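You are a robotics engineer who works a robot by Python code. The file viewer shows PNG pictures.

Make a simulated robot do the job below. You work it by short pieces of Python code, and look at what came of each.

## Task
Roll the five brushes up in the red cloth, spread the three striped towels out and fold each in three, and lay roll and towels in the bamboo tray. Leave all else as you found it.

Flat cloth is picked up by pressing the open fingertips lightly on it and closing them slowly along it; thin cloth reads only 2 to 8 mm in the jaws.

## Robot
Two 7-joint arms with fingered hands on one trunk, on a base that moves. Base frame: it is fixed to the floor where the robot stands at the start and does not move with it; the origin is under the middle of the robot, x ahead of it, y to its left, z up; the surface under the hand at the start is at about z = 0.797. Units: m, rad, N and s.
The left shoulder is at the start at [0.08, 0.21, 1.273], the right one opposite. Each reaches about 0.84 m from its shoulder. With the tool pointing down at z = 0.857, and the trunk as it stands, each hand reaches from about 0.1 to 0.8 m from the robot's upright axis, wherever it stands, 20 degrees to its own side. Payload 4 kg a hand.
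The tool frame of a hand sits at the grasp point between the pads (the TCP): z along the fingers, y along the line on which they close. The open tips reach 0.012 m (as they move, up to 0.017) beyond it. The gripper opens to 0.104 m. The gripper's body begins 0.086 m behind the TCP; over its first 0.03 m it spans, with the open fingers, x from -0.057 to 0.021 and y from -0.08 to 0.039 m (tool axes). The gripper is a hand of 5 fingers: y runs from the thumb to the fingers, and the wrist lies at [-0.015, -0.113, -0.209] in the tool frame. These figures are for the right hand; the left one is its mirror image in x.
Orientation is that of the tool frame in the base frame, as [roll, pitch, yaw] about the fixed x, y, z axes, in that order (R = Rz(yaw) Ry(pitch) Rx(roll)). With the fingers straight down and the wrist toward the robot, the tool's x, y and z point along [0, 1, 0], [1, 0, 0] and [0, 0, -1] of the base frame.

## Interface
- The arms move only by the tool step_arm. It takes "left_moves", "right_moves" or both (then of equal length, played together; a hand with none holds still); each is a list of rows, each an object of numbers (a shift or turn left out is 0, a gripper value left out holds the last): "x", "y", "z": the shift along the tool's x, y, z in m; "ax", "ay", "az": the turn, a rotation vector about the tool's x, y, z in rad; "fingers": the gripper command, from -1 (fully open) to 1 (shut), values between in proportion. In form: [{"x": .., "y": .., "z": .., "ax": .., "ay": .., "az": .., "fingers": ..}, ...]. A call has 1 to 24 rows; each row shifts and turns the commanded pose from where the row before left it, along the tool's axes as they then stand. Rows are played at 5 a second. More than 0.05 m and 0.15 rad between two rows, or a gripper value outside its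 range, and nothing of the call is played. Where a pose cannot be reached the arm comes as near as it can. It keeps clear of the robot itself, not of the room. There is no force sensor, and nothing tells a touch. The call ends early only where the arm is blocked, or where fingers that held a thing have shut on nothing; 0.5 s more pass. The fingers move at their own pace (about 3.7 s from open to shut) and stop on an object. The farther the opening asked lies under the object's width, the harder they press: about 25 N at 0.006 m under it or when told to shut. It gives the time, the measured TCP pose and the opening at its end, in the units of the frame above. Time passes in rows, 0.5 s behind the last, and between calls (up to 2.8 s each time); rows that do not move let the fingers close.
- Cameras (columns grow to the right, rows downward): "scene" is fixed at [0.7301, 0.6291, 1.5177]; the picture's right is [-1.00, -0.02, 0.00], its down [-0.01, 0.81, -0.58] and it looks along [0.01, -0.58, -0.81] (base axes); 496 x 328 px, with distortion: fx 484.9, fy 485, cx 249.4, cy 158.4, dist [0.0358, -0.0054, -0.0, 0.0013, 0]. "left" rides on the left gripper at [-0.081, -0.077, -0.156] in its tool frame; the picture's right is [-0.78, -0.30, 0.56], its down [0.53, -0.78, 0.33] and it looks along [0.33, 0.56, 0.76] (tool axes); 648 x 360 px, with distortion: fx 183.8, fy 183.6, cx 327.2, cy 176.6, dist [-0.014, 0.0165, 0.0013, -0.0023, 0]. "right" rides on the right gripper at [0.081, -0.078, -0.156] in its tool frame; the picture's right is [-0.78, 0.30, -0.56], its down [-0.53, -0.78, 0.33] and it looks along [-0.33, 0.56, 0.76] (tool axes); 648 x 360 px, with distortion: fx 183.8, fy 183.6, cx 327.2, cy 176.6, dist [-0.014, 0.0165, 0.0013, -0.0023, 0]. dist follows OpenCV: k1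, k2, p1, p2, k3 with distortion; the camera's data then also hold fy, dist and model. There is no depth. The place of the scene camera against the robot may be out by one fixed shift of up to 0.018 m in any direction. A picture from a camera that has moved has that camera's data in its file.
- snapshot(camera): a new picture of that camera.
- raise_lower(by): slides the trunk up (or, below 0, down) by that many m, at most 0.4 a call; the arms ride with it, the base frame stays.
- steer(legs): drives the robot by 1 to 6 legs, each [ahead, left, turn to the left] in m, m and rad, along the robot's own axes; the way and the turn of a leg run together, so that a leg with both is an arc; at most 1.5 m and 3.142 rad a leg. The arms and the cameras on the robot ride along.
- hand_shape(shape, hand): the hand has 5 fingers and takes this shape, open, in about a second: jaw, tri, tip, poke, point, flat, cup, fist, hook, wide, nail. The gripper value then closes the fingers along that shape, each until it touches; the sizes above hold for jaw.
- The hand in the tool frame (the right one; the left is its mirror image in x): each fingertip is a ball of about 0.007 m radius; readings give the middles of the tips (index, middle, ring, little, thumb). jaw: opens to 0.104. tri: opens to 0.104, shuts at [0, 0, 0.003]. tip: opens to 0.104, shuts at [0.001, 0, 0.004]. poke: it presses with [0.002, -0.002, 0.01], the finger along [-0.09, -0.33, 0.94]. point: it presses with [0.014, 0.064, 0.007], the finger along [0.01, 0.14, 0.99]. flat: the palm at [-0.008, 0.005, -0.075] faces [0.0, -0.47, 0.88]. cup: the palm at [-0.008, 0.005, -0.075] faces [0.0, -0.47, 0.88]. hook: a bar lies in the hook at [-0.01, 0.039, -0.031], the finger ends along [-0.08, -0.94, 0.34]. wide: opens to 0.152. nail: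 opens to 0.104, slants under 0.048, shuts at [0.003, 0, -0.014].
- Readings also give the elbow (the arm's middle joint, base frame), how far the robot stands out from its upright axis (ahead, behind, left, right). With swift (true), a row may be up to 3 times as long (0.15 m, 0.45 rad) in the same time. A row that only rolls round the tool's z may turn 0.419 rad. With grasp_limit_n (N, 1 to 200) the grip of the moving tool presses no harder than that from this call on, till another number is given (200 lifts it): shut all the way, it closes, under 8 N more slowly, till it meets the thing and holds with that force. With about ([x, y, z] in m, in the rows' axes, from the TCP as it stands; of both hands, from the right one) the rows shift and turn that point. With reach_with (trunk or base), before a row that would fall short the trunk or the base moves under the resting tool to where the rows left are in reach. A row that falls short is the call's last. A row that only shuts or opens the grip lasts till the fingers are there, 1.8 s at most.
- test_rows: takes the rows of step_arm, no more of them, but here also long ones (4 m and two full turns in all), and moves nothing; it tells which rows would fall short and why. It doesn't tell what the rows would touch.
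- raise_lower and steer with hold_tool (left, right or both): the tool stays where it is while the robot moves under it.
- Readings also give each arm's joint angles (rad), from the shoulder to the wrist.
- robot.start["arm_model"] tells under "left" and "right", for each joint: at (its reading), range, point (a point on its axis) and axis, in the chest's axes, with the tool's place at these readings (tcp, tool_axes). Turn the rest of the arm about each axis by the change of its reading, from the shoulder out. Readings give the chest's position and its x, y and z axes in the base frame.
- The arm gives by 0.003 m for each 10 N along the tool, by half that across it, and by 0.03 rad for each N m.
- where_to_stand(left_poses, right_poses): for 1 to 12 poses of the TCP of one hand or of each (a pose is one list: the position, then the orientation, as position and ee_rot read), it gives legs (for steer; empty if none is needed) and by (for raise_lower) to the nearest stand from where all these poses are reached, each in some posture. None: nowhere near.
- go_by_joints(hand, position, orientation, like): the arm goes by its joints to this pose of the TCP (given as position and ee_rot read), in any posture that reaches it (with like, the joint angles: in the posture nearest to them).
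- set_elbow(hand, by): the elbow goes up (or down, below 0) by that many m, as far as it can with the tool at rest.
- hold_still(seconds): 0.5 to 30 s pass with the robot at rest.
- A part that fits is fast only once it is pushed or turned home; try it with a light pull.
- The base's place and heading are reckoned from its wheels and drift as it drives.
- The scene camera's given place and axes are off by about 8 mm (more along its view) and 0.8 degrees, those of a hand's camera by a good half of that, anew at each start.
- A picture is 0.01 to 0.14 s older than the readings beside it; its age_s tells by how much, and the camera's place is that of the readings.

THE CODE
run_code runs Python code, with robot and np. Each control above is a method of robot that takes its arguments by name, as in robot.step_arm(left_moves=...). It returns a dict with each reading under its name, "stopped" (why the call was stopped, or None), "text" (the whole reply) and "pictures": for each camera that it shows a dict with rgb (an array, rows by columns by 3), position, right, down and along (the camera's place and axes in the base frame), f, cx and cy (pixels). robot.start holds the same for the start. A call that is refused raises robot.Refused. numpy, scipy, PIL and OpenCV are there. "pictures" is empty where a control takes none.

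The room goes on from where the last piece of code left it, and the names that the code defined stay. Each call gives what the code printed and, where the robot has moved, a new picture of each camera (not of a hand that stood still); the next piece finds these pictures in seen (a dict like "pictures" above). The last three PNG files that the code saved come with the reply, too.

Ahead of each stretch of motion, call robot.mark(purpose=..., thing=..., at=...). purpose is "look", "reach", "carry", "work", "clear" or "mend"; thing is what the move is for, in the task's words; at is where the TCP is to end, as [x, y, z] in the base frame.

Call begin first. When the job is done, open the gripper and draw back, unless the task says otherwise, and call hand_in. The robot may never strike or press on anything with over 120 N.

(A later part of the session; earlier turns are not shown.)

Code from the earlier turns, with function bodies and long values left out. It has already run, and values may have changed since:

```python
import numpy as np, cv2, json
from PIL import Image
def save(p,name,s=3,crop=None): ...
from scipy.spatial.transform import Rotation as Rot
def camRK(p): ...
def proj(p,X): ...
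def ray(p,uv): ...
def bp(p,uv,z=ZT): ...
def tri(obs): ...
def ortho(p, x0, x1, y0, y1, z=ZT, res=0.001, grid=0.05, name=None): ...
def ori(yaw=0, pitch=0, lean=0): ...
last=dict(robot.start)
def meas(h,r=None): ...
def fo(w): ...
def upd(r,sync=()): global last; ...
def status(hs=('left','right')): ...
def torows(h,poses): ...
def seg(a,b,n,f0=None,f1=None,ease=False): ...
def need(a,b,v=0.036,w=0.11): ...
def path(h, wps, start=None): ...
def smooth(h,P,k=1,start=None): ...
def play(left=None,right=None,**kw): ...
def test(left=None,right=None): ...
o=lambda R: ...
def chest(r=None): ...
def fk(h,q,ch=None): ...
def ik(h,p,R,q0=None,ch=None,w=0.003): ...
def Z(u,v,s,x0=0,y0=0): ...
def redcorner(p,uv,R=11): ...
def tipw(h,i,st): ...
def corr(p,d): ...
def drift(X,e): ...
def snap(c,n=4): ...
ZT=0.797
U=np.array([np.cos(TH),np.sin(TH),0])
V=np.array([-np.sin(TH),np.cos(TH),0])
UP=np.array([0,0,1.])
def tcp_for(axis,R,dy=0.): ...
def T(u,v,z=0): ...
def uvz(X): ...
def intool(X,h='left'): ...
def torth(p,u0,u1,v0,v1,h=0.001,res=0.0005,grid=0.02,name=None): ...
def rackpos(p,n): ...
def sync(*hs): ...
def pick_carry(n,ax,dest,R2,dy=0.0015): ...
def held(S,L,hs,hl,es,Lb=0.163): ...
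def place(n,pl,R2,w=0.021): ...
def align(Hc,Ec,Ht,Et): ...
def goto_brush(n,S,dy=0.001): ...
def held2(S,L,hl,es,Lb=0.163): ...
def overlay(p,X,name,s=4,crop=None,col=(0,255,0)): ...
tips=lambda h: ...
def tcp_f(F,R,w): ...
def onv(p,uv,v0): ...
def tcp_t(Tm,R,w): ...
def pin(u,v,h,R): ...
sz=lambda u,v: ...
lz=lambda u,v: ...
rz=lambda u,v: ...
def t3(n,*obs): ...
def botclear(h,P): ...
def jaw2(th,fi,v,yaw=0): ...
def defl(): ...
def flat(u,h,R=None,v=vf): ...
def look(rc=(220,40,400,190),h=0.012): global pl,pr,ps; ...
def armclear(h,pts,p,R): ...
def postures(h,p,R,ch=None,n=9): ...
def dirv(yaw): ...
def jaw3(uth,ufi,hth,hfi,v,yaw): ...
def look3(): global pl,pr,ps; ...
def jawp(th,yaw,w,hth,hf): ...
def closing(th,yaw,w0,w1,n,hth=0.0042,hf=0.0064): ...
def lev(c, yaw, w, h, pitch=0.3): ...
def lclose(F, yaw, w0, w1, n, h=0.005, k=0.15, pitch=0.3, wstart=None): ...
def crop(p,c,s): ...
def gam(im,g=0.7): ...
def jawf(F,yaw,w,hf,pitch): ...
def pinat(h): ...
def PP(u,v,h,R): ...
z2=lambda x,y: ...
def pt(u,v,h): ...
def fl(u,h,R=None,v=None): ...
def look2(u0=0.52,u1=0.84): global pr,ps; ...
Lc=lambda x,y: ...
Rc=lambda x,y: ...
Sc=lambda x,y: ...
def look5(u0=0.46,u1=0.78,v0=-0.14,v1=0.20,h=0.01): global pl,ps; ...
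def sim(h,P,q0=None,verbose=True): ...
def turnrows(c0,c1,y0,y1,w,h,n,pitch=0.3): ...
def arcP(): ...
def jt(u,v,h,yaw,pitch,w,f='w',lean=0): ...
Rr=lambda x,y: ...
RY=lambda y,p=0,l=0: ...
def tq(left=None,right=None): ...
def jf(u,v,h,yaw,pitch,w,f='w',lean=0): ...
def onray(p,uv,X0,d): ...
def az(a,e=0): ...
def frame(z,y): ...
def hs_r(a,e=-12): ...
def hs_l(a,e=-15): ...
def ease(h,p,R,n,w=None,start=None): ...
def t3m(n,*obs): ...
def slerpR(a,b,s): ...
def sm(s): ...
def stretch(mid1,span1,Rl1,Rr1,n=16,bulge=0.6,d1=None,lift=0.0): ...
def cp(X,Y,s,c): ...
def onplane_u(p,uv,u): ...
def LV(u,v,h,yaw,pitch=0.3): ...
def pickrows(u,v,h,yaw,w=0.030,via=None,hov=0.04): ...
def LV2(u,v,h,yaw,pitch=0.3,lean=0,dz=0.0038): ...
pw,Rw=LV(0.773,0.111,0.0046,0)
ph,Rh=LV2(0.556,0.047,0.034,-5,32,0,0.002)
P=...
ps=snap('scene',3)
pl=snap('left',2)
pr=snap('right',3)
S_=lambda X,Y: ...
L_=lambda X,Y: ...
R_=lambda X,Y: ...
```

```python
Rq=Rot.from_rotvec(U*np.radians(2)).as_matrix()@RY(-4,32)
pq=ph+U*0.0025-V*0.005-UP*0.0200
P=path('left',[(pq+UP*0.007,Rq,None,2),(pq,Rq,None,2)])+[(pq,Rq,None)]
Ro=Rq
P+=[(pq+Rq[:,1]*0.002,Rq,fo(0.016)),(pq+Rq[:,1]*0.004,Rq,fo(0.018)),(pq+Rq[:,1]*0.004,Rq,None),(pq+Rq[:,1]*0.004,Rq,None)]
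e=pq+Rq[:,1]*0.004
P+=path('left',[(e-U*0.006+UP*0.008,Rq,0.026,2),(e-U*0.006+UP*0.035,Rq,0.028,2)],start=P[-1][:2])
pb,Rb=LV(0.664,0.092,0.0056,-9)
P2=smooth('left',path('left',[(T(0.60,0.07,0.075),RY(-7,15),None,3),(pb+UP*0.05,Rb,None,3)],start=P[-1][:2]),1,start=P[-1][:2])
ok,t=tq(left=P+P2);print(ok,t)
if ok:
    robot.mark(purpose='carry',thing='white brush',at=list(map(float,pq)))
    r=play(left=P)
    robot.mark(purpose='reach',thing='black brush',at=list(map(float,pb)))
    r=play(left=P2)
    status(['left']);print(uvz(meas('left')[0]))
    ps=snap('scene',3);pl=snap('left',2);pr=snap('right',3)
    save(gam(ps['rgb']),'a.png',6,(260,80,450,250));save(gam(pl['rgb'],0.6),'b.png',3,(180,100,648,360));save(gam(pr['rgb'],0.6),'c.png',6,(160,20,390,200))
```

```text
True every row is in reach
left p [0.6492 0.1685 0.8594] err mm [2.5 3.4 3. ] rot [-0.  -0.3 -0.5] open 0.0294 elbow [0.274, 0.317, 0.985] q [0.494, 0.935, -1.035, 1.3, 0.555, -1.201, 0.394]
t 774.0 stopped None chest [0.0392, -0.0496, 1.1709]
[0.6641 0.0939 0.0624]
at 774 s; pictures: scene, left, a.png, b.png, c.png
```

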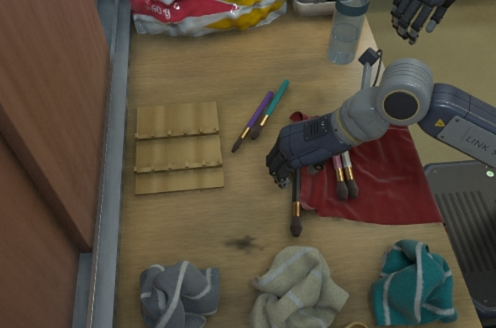

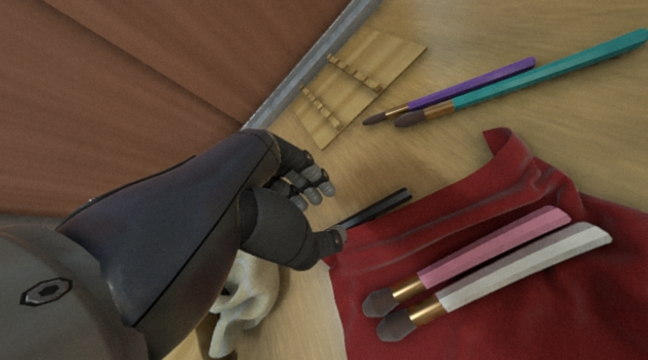

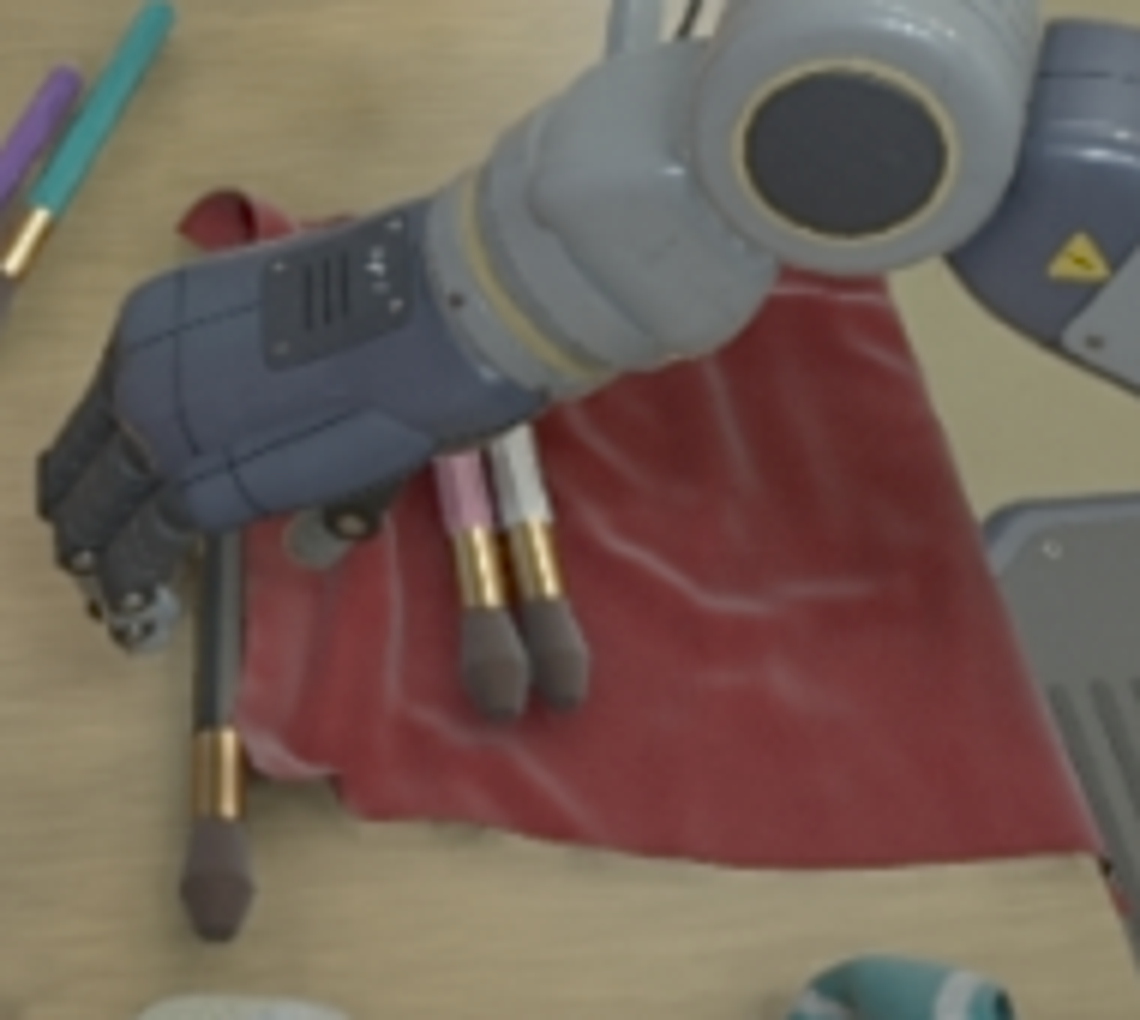

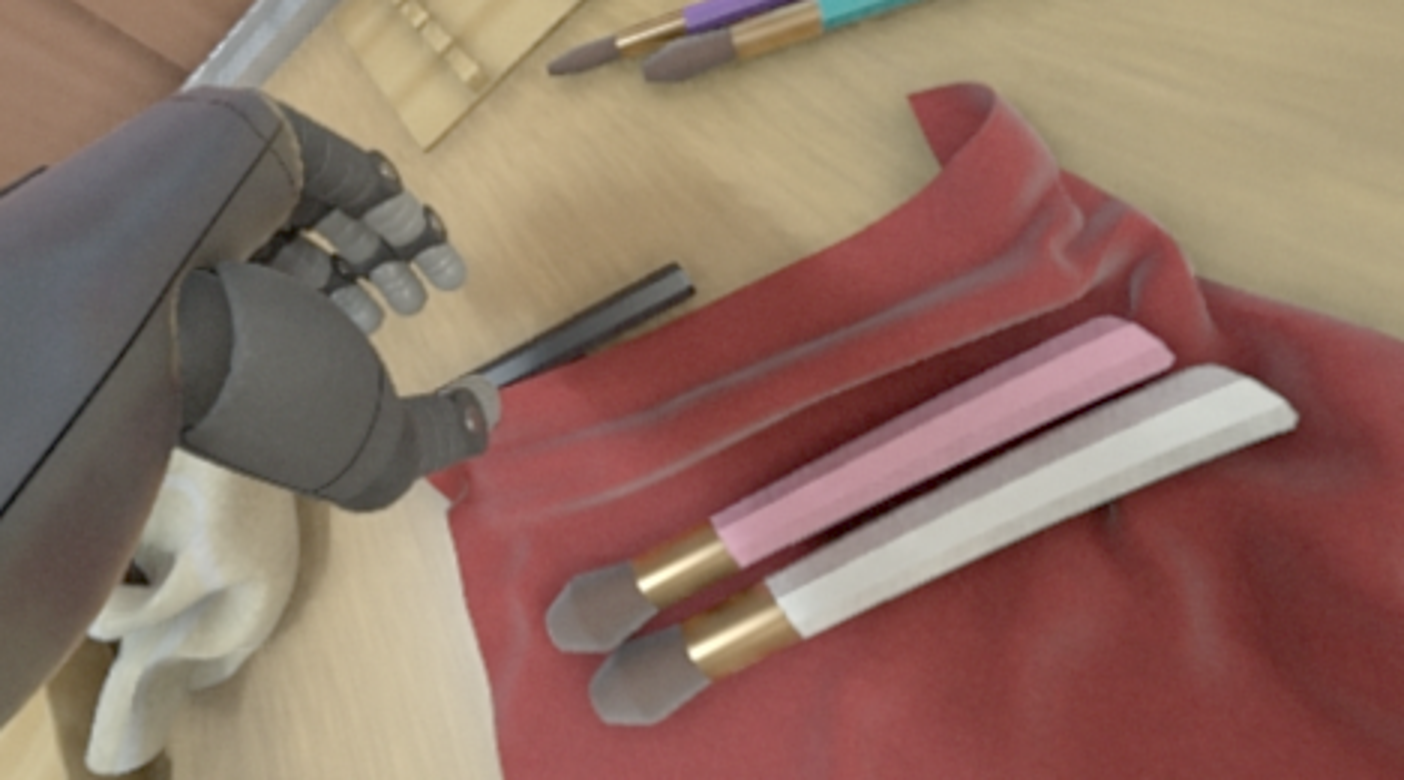

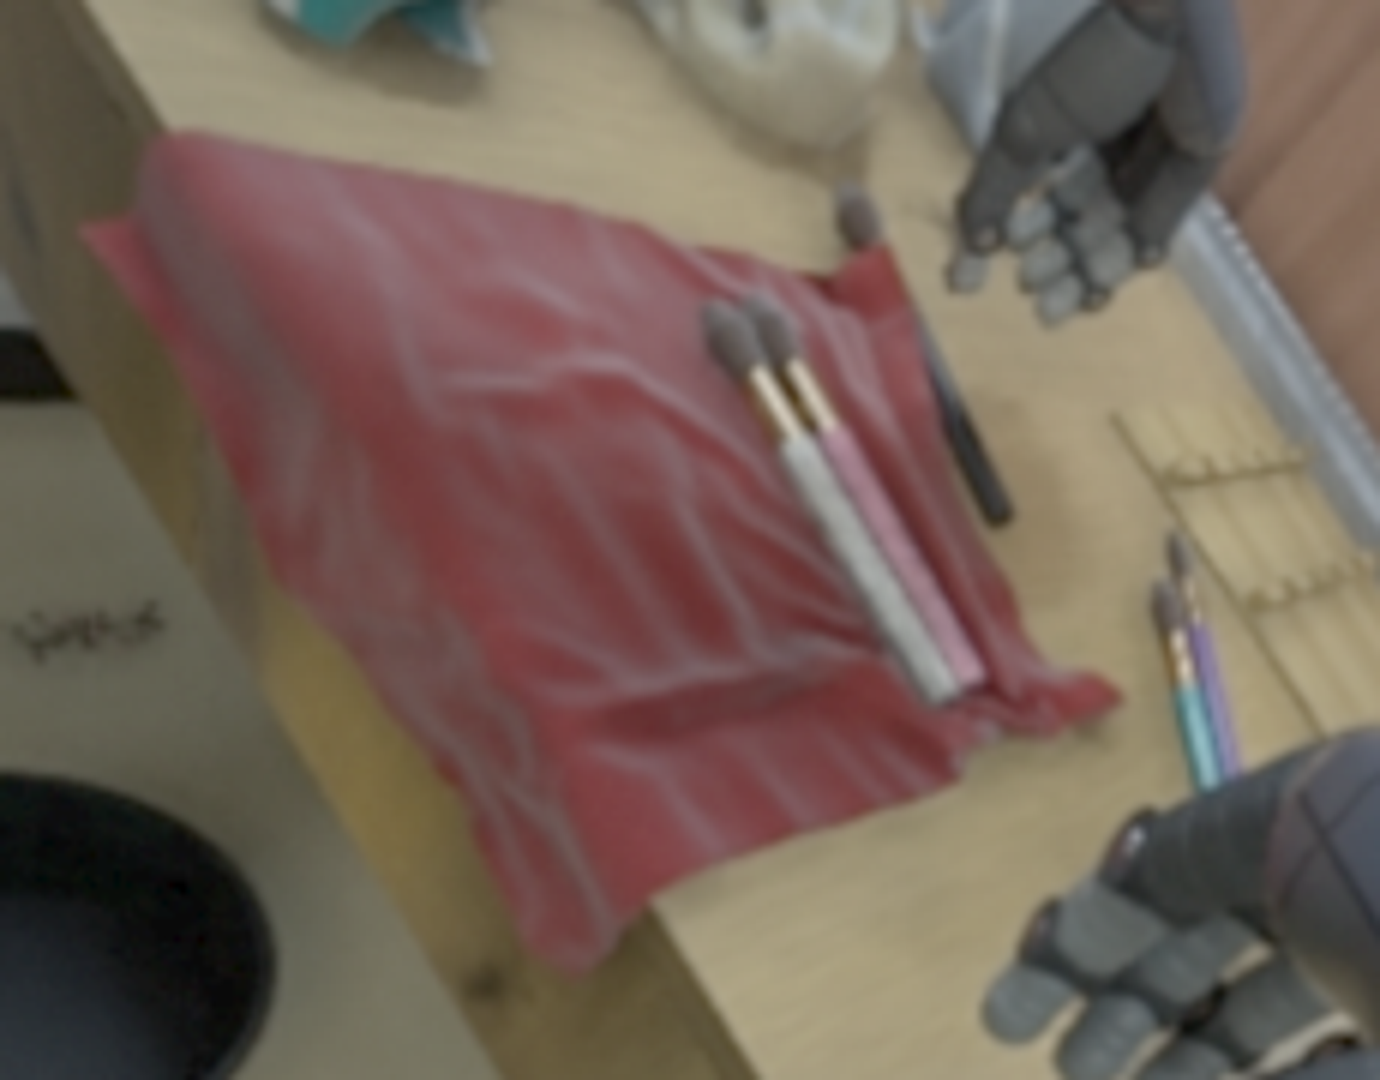

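```python
ims=[]
for h in (0.003,0.011):
    ims.append(np.hstack([torth(p_,0.60,0.70,-0.01,0.17,h=h,res=0.00025,grid=0.01) for p_ in (ps,pl)]))
Image.fromarray(gam(np.vstack(ims),0.6)).save('a.png')
print([uvz(x).round(4) for x in tips('left')])
```

```text
[array([0.6833, 0.0849, 0.0585]), array([0.6868, 0.1014, 0.0582]), array([0.6884, 0.1182, 0.0628]), array([0.694 , 0.1331, 0.0738]), array([0.6418, 0.0972, 0.059 ])]
at 774 s; pictures: a.png
```

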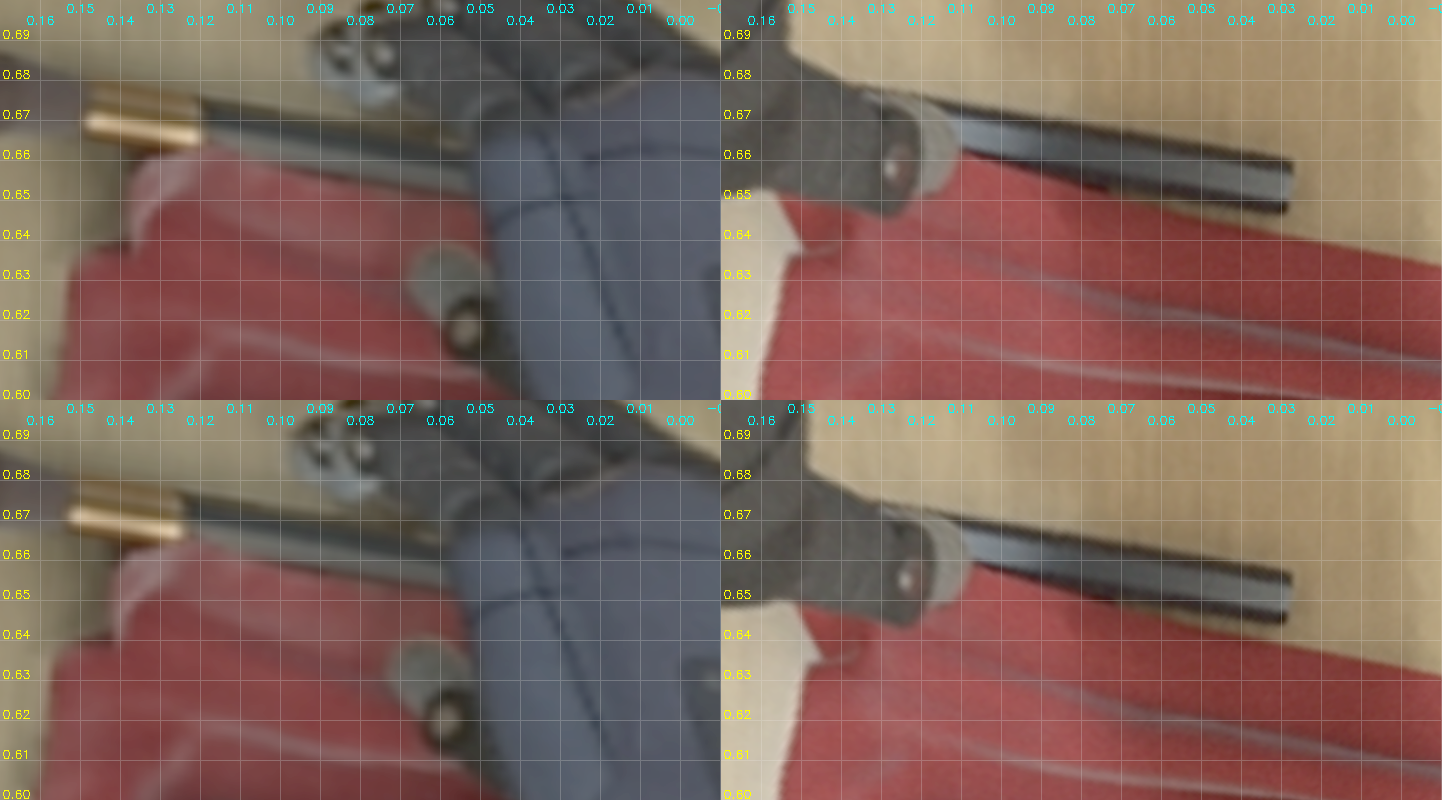

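```python
pb,Rb=LV(0.6585,0.047,0.0058,-9)
P=smooth('left',path('left',[(pb+UP*0.025+V*0.005,Rb,0.022,3),(pb+UP*0.008,Rb,None,2),(pb,Rb,None,2)]),1)+[(pb,Rb,None),(pb,Rb,1.0)]
robot.mark(purpose='reach',thing='black brush',at=list(map(float,pb)))
r=play(left=P,grasp_limit_n=10)
status(['left']);print(uvz(meas('left')[0]))
if last['left_opening']>0.0075:
    ph,Rh=LV2(0.543,-0.012,0.036,-3,32,0,0.002)
    P=smooth('left',path('left',[(pb+U*0.012+UP*0.004,Rb,None,2),(pb+U*0.014+UP*0.035,Rb,None,2),(pb+UP*0.06-U*0.03-V*0.015,slerpR(Rb,Rh,0.3),None,2),(ph+UP*0.025+U*0.02+V*0.01,slerpR(Rb,Rh,0.9),None,4),(ph,Rh,None,3)]),1)
    ok,t=tq(left=P);print(ok,t)
    if ok:
        robot.mark(purpose='carry',thing='black brush',at=list(map(float,ph)))
        r=play(left=P)
        status(['left']);print(uvz(meas('left')[0]))
ps=snap('scene',3);pl=snap('left',2);pr=snap('right',3)
save(gam(ps['rgb']),'a.png',6,(260,80,450,250));save(gam(pl['rgb'],0.6),'b.png',3,(180,100,648,360));save(gam(pr['rgb'],0.6),'c.png',6,(160,20,390,200))
```

```text
left p [0.6494 0.1228 0.8099] err mm [3.1 3.1 3.3] rot [-0.2 -0.3 -0.5] open 0.0069 elbow [0.276, 0.2889, 0.967] q [0.387, 0.857, -1.065, 1.227, 0.436, -1.103, 0.494]
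t 777.5 stopped None chest [0.0386, -0.0498, 1.171]
[0.6591 0.0485 0.0129]
at 778 s; pictures: scene, left, a.png, b.png, c.png
```

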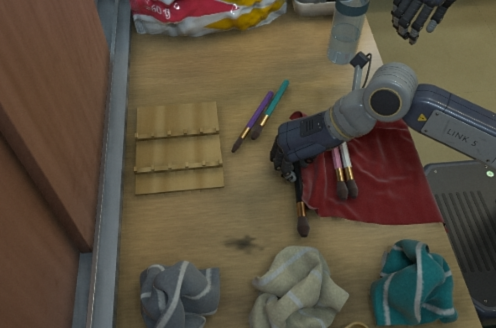

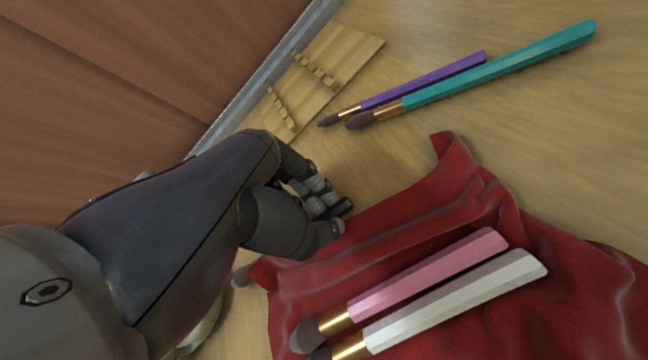

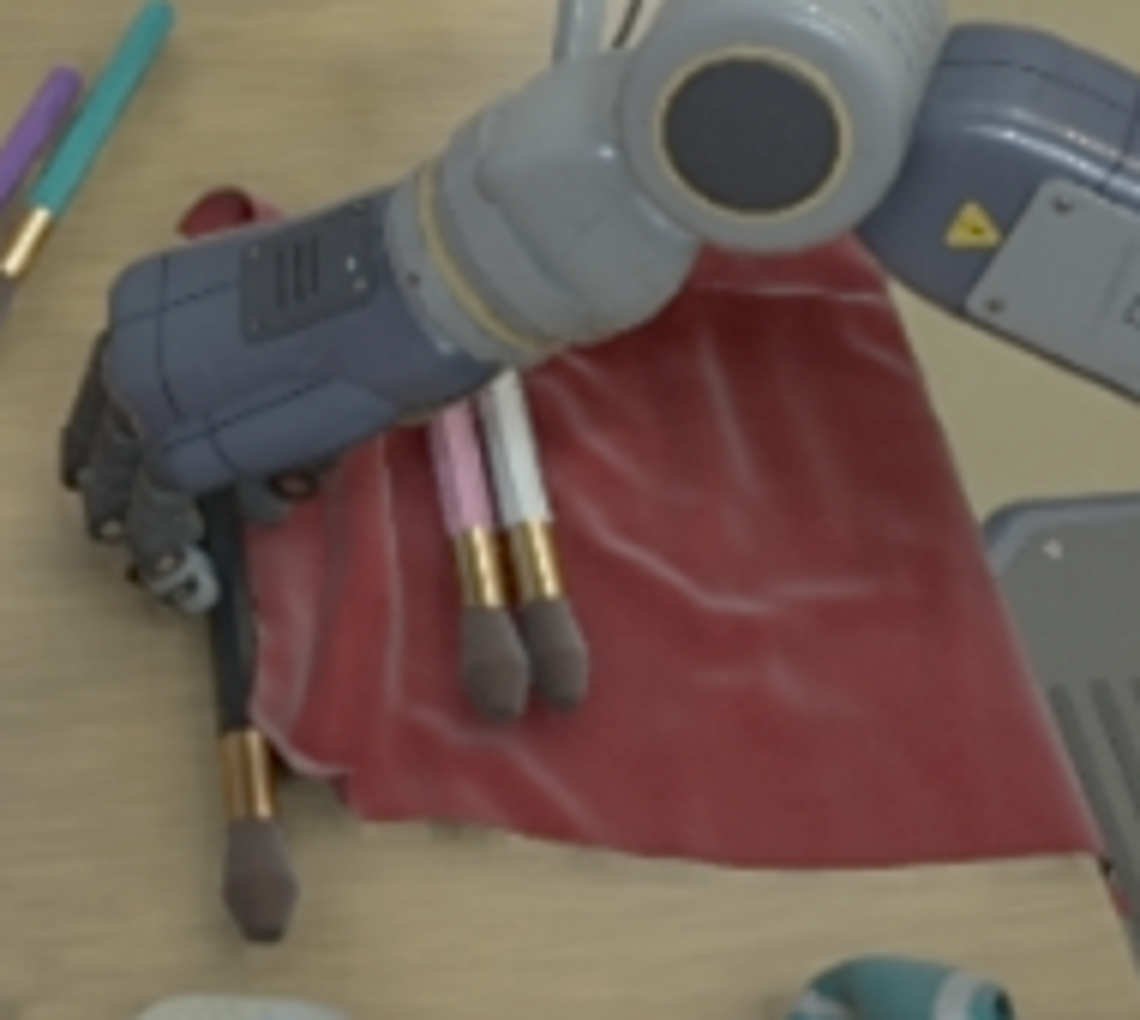

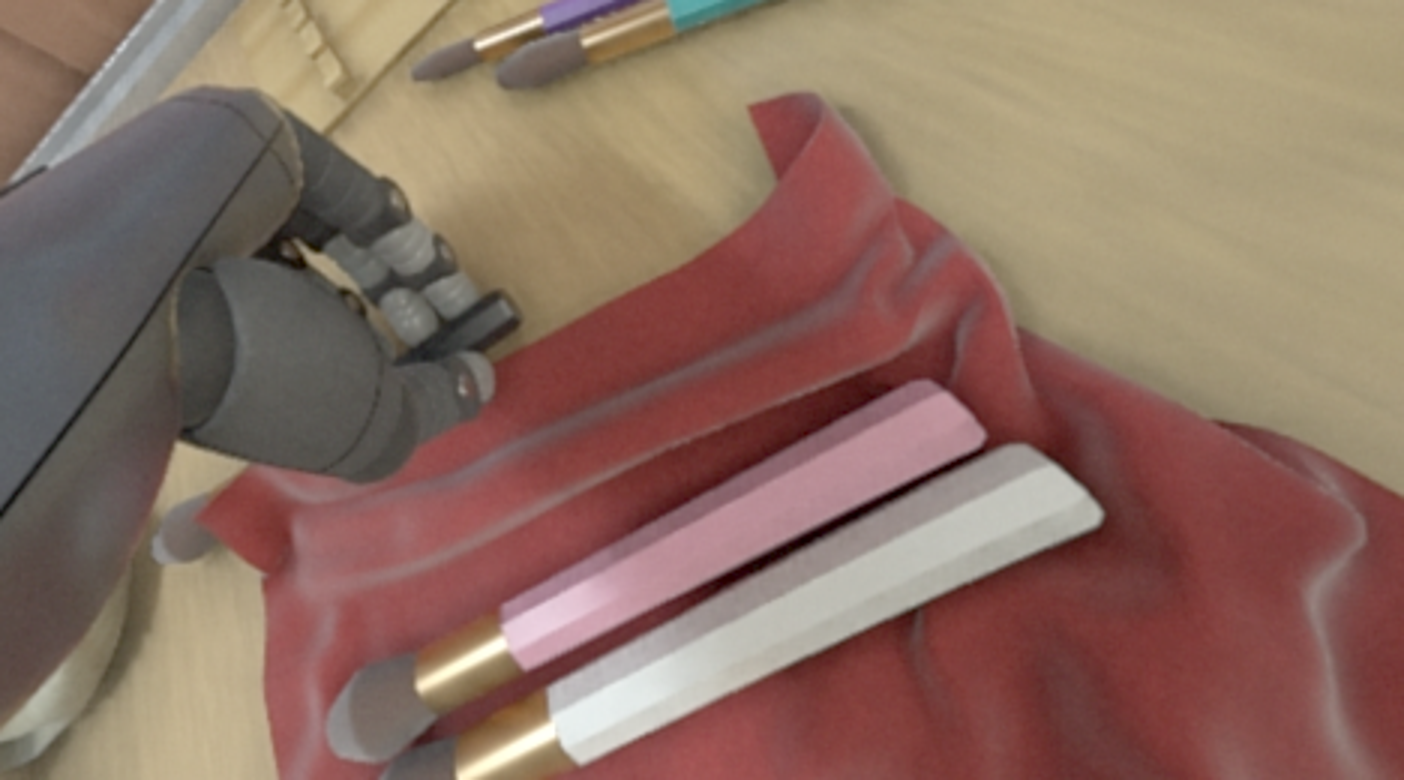

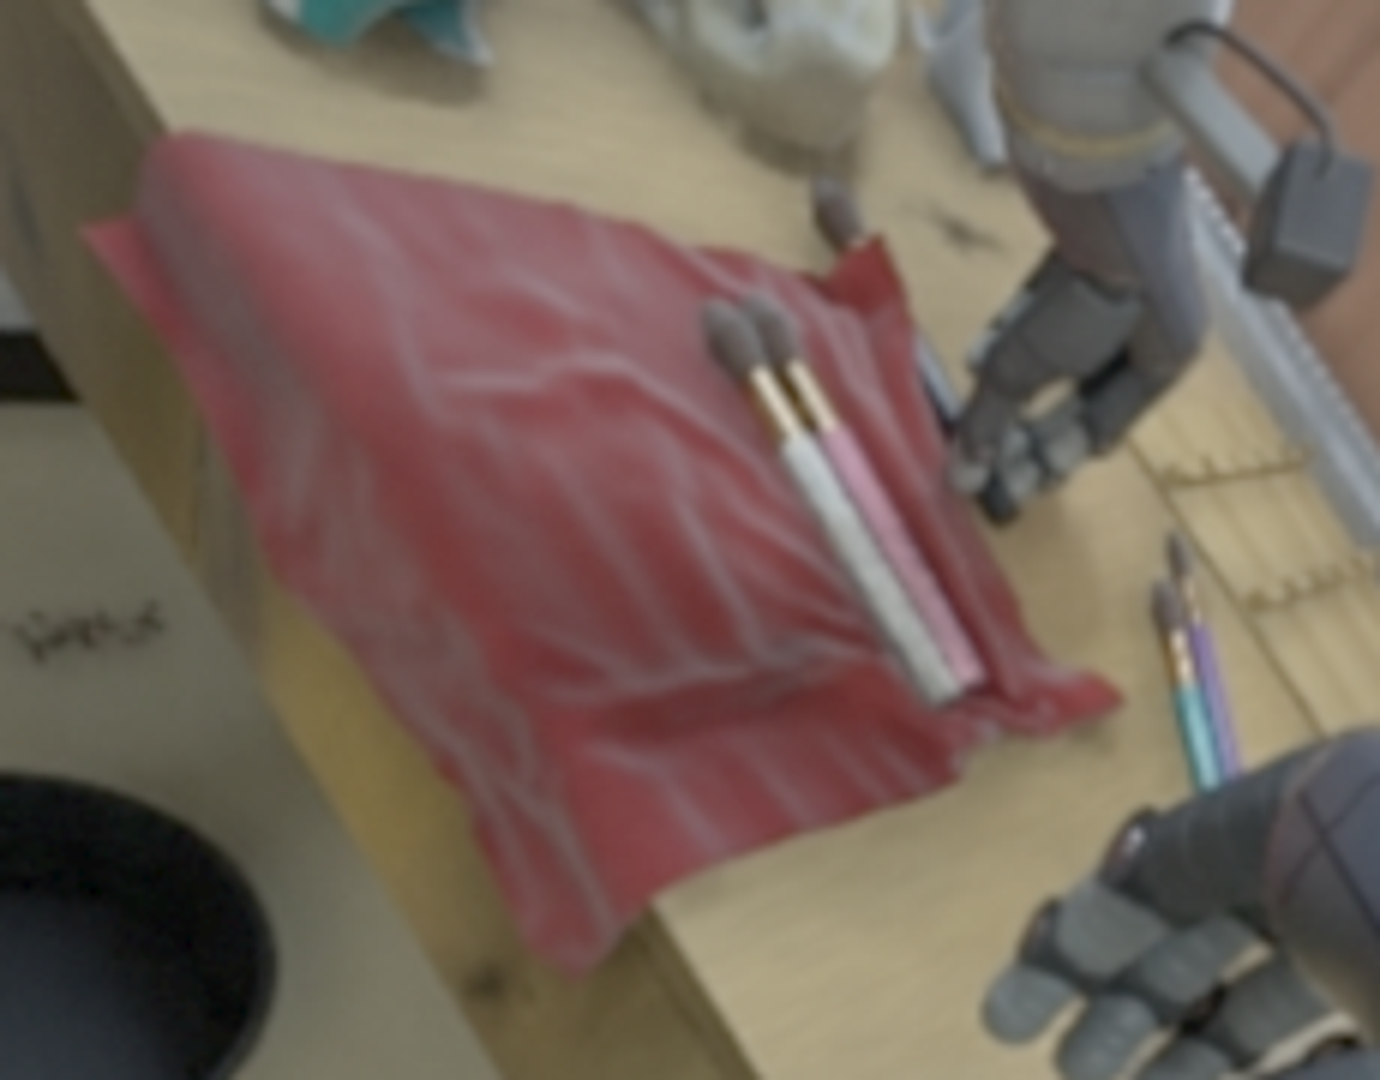

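```python
ph,Rh=LV2(0.545,-0.013,0.040,-6.5,32,0,0.002)
P=smooth('left',path('left',[(pb+U*0.005+UP*0.008,Rb,None,2),(pb+U*0.008+UP*0.04,Rb,None,3),(pb+UP*0.065-U*0.03-V*0.015,slerpR(Rb,Rh,0.3),None,2),(ph+UP*0.025+U*0.02+V*0.01,slerpR(Rb,Rh,0.9),None,5),(ph,Rh,None,3)]),1)
ok,t=tq(left=P);print(ok,t)
if ok:
    robot.mark(purpose='carry',thing='black brush',at=list(map(float,ph)))
    r=play(left=P)
    status(['left']);print(uvz(meas('left')[0]))
ps=snap('scene',3);pl=snap('left',2);pr=snap('right',3)
save(gam(ps['rgb']),'a.png',6,(260,80,450,250));save(gam(pl['rgb'],0.6),'b.png',3,(180,100,648,360));save(gam(pr['rgb'],0.6),'c.png',6,(160,20,390,200))
```

```text
True every row is in reach
left p [0.5433 0.05   0.8409] err mm [4.  2.7 2.2] rot [-0.4  0.1 -0.2] open 0.0066 elbow [0.086, 0.213, 0.874] q [1.114, 0.127, -1.735, 1.808, -0.621, -0.778, 0.792]
t 781.0 stopped None chest [0.038, -0.0502, 1.1708]
[ 0.5455 -0.0118  0.0439]
at 781 s; pictures: scene, left, a.png, b.png, c.png
```

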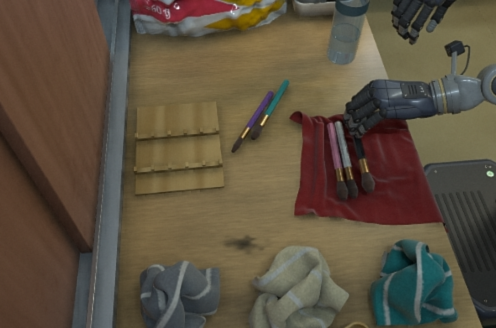

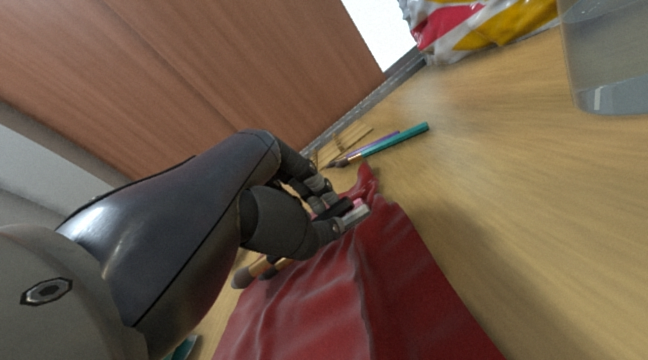

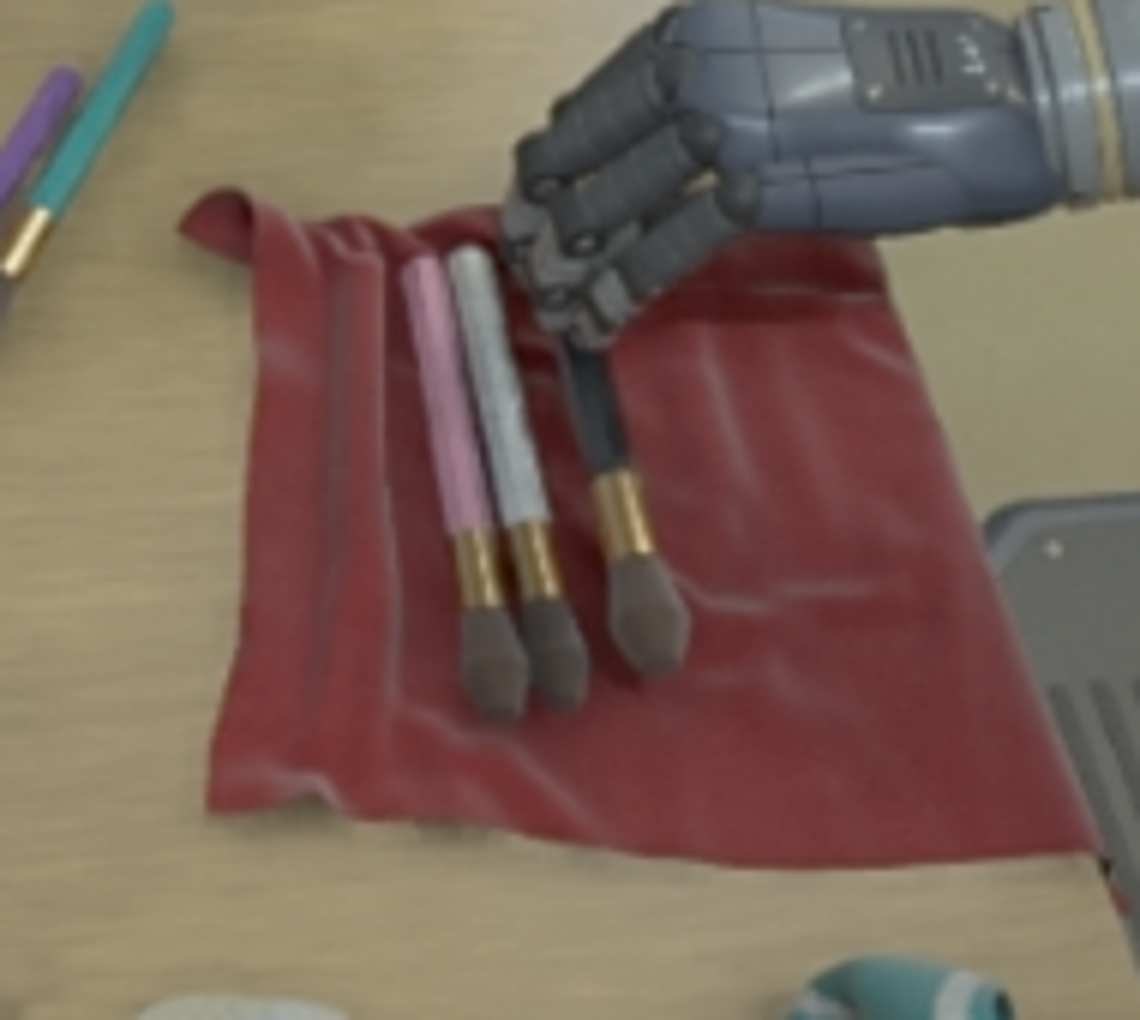

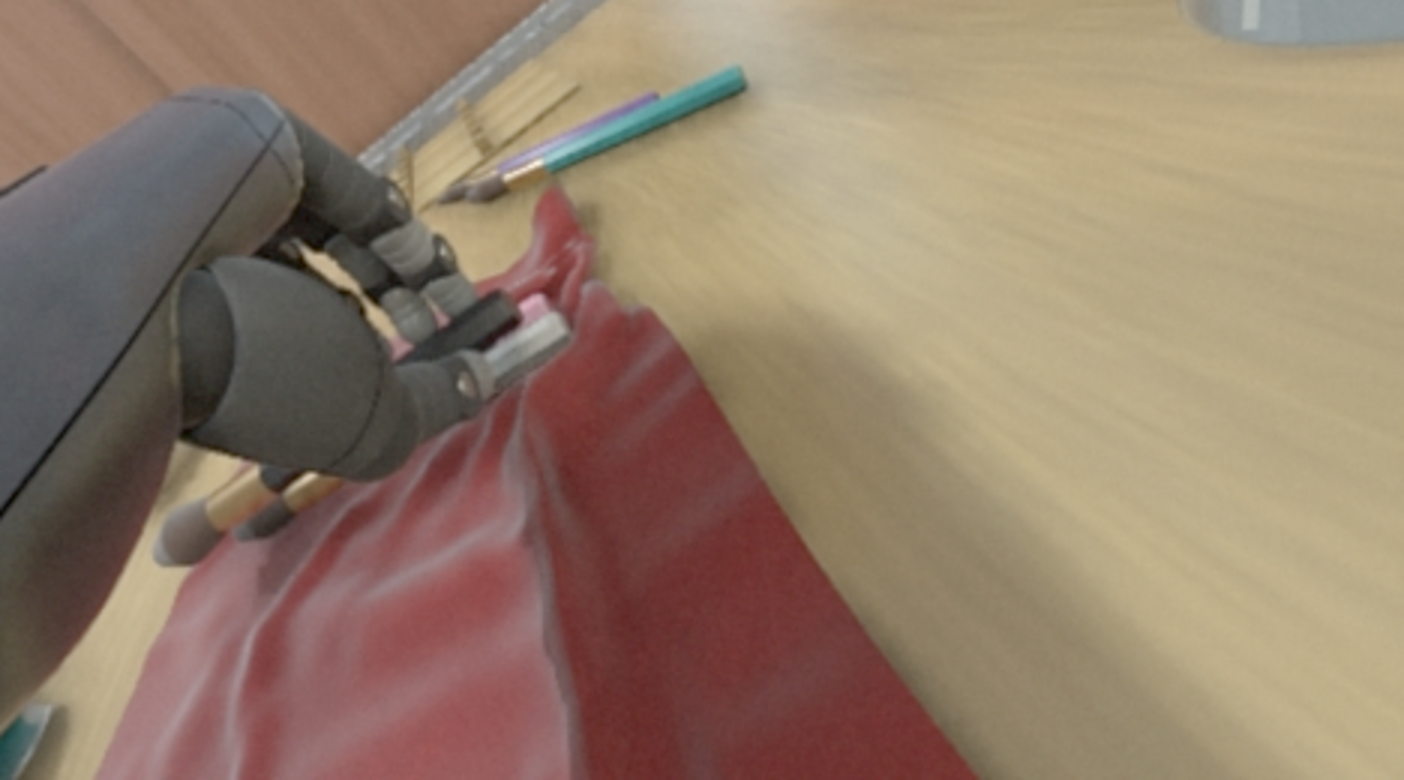

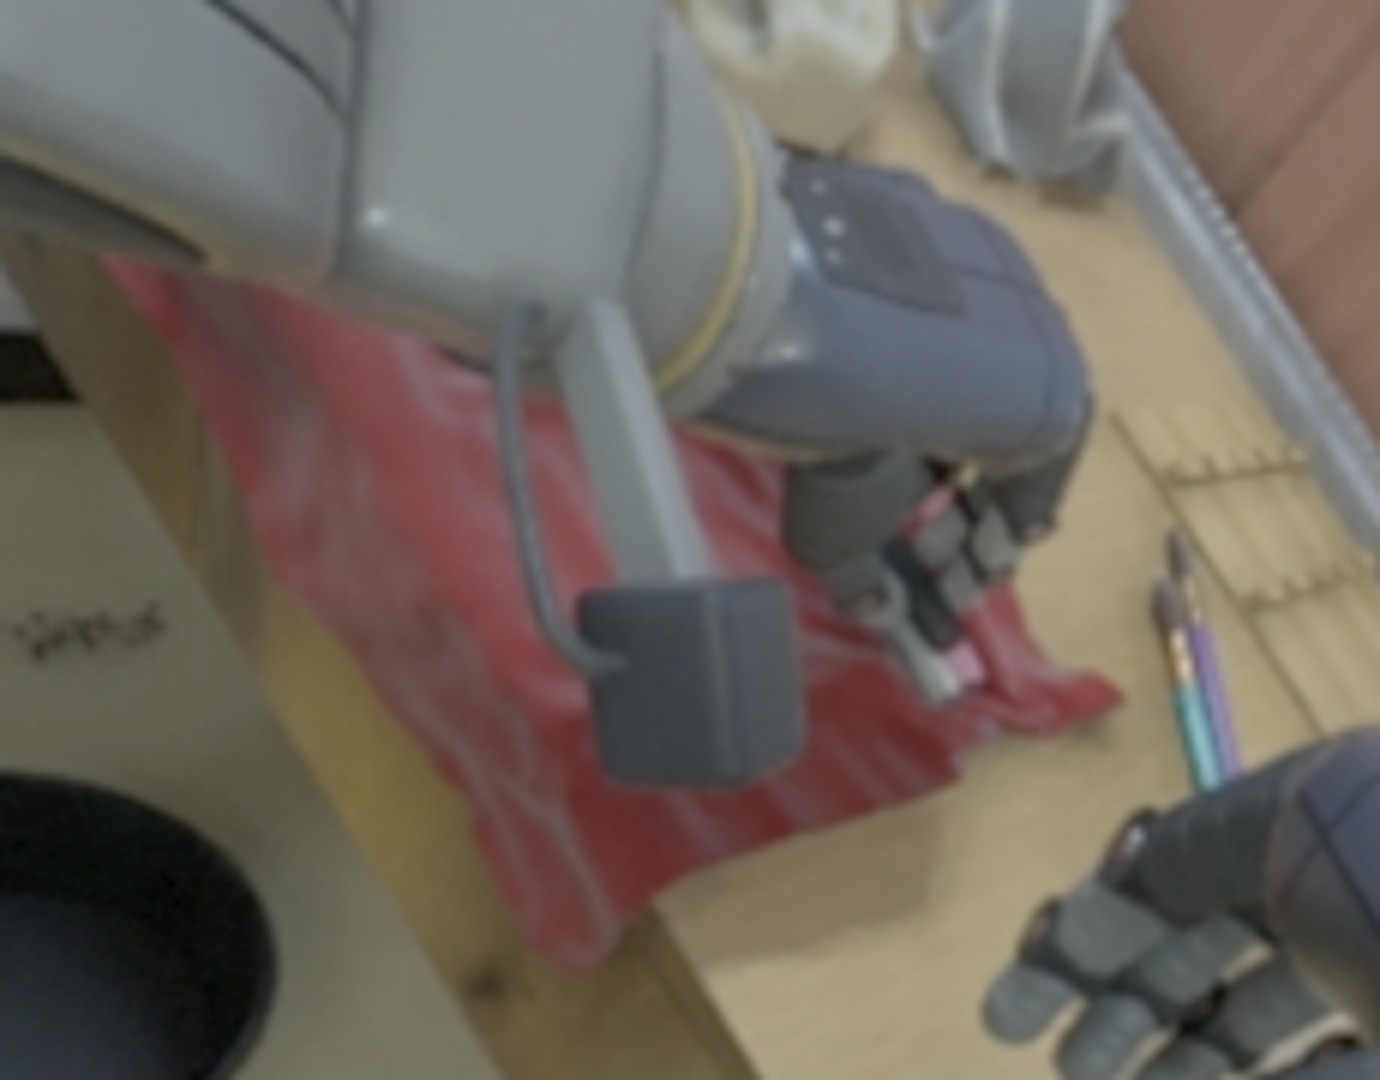

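```python
S_=lambda X,Y:(ps,cp(X,Y,6,(260,80)));L_=lambda X,Y:(pl,cp(X,Y,3,(180,100)));R_=lambda X,Y:(pr,cp(X,Y,6,(160,20)))
t3m('black tail',L_(510,310),R_(948,635));t3m('black tip',S_(660,672),L_(160,553));t3m('black fj',S_(630,552),L_(215,513))
t3m('white tail',S_(467,253),L_(562,325),R_(940,692));t3m('pink tail',S_(421,260),R_(968,672))
for n,q,h in (('white tip',(563,705),0.011),('white j',(526,522),0.010),('pink tip',(505,715),0.011),('pink j',(470,530),0.010)): print(n,uvz(bp(ps,S_(*q)[1],ZT+h)).round(4))
print([uvz(x).round(4) for x in tips('left')])
```

```text
black tail [ 0.555 -0.029  0.032] [0.8 0.8]
black tip [0.548 0.132 0.035] [1.9 1.9]
black fj [0.547 0.095 0.038] [4.1 4.1]
white tail [ 0.563 -0.039  0.01 ] [3.2 1.2 2. ]
pink tail [ 0.579 -0.036  0.013] [2.6 2.6]
white tip [0.5713 0.1252 0.011 ]
white j [0.5679 0.0617 0.01  ]
pink tip [0.5884 0.127  0.011 ]
pink j [0.585 0.063 0.01 ]
[array([ 0.5552, -0.0189,  0.0456]), array([ 0.5564, -0.0029,  0.0461]), array([0.555 , 0.0161, 0.0478]), array([0.5492, 0.0311, 0.0571]), array([ 0.5346, -0.0116,  0.0339])]
at 781 s; pictures: none, as the robot has not moved
```

```python
Rq=Rh;pq=ph+U*0.002-V*0.005-UP*0.0235
P=path('left',[(pq+UP*0.007,Rq,None,2),(pq,Rq,None,2)])+[(pq,Rq,None)]
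P+=[(pq+Rq[:,1]*0.002,Rq,fo(0.016)),(pq+Rq[:,1]*0.004,Rq,fo(0.018)),(pq+Rq[:,1]*0.004,Rq,None),(pq+Rq[:,1]*0.004,Rq,None)]
e=pq+Rq[:,1]*0.004
P+=path('left',[(e-U*0.006+UP*0.008,Rq,0.026,2),(e-U*0.006+UP*0.04,Rq,0.028,2)],start=P[-1][:2])
Image.fromarray(gam(torth(ps,0.62,0.80,-0.19,0.03,h=0.007,res=0.00025,grid=0.01))).save('c.png')
pb,Rb=LV(0.683,-0.093,0.0046,-30)
P2=smooth('left',path('left',[(T(0.61,-0.045,0.078),RY(-17,16),None,3),(pb+UP*0.05,Rb,None,3)],start=P[-1][:2]),1,start=P[-1][:2])
ok,t=tq(left=P+P2);print(ok,t);sim('left',P+P2)
if ok:
    robot.mark(purpose='carry',thing='black brush',at=list(map(float,pq)))
    r=play(left=P)
    robot.mark(purpose='reach',thing='teal brush',at=list(map(float,pb)))
    r=play(left=P2)
    status(['left']);print(uvz(meas('left')[0]))
    ps=snap('scene',3);pl=snap('left',2);pr=snap('right',3)
    save(gam(ps['rgb']),'a.png',6,(260,80,450,250));save(gam(pl['rgb'],0.6),'b.png',3,(180,100,648,360))
```

```text
True every row is in reach
err 0.0001 bottle 0.130 margin 0.72 elbow_h 0.08 q [ 0.03  1.1  -1.03  0.9   0.75 -1.01  0.21]
left p [ 0.6903 -0.0131  0.8589] err mm [3.8 3.5 3.5] rot [-0.2 -0.3 -0.2] open 0.0264 elbow [0.35, 0.225, 1.029] q [0.037, 1.11, -1.028, 0.906, 0.752, -1.016, 0.215]
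t 785.8 stopped None chest [0.0388, -0.0498, 1.1712]
[ 0.6844 -0.0912  0.0619]
at 786 s; pictures: scene, left, c.png, a.png, b.png
```

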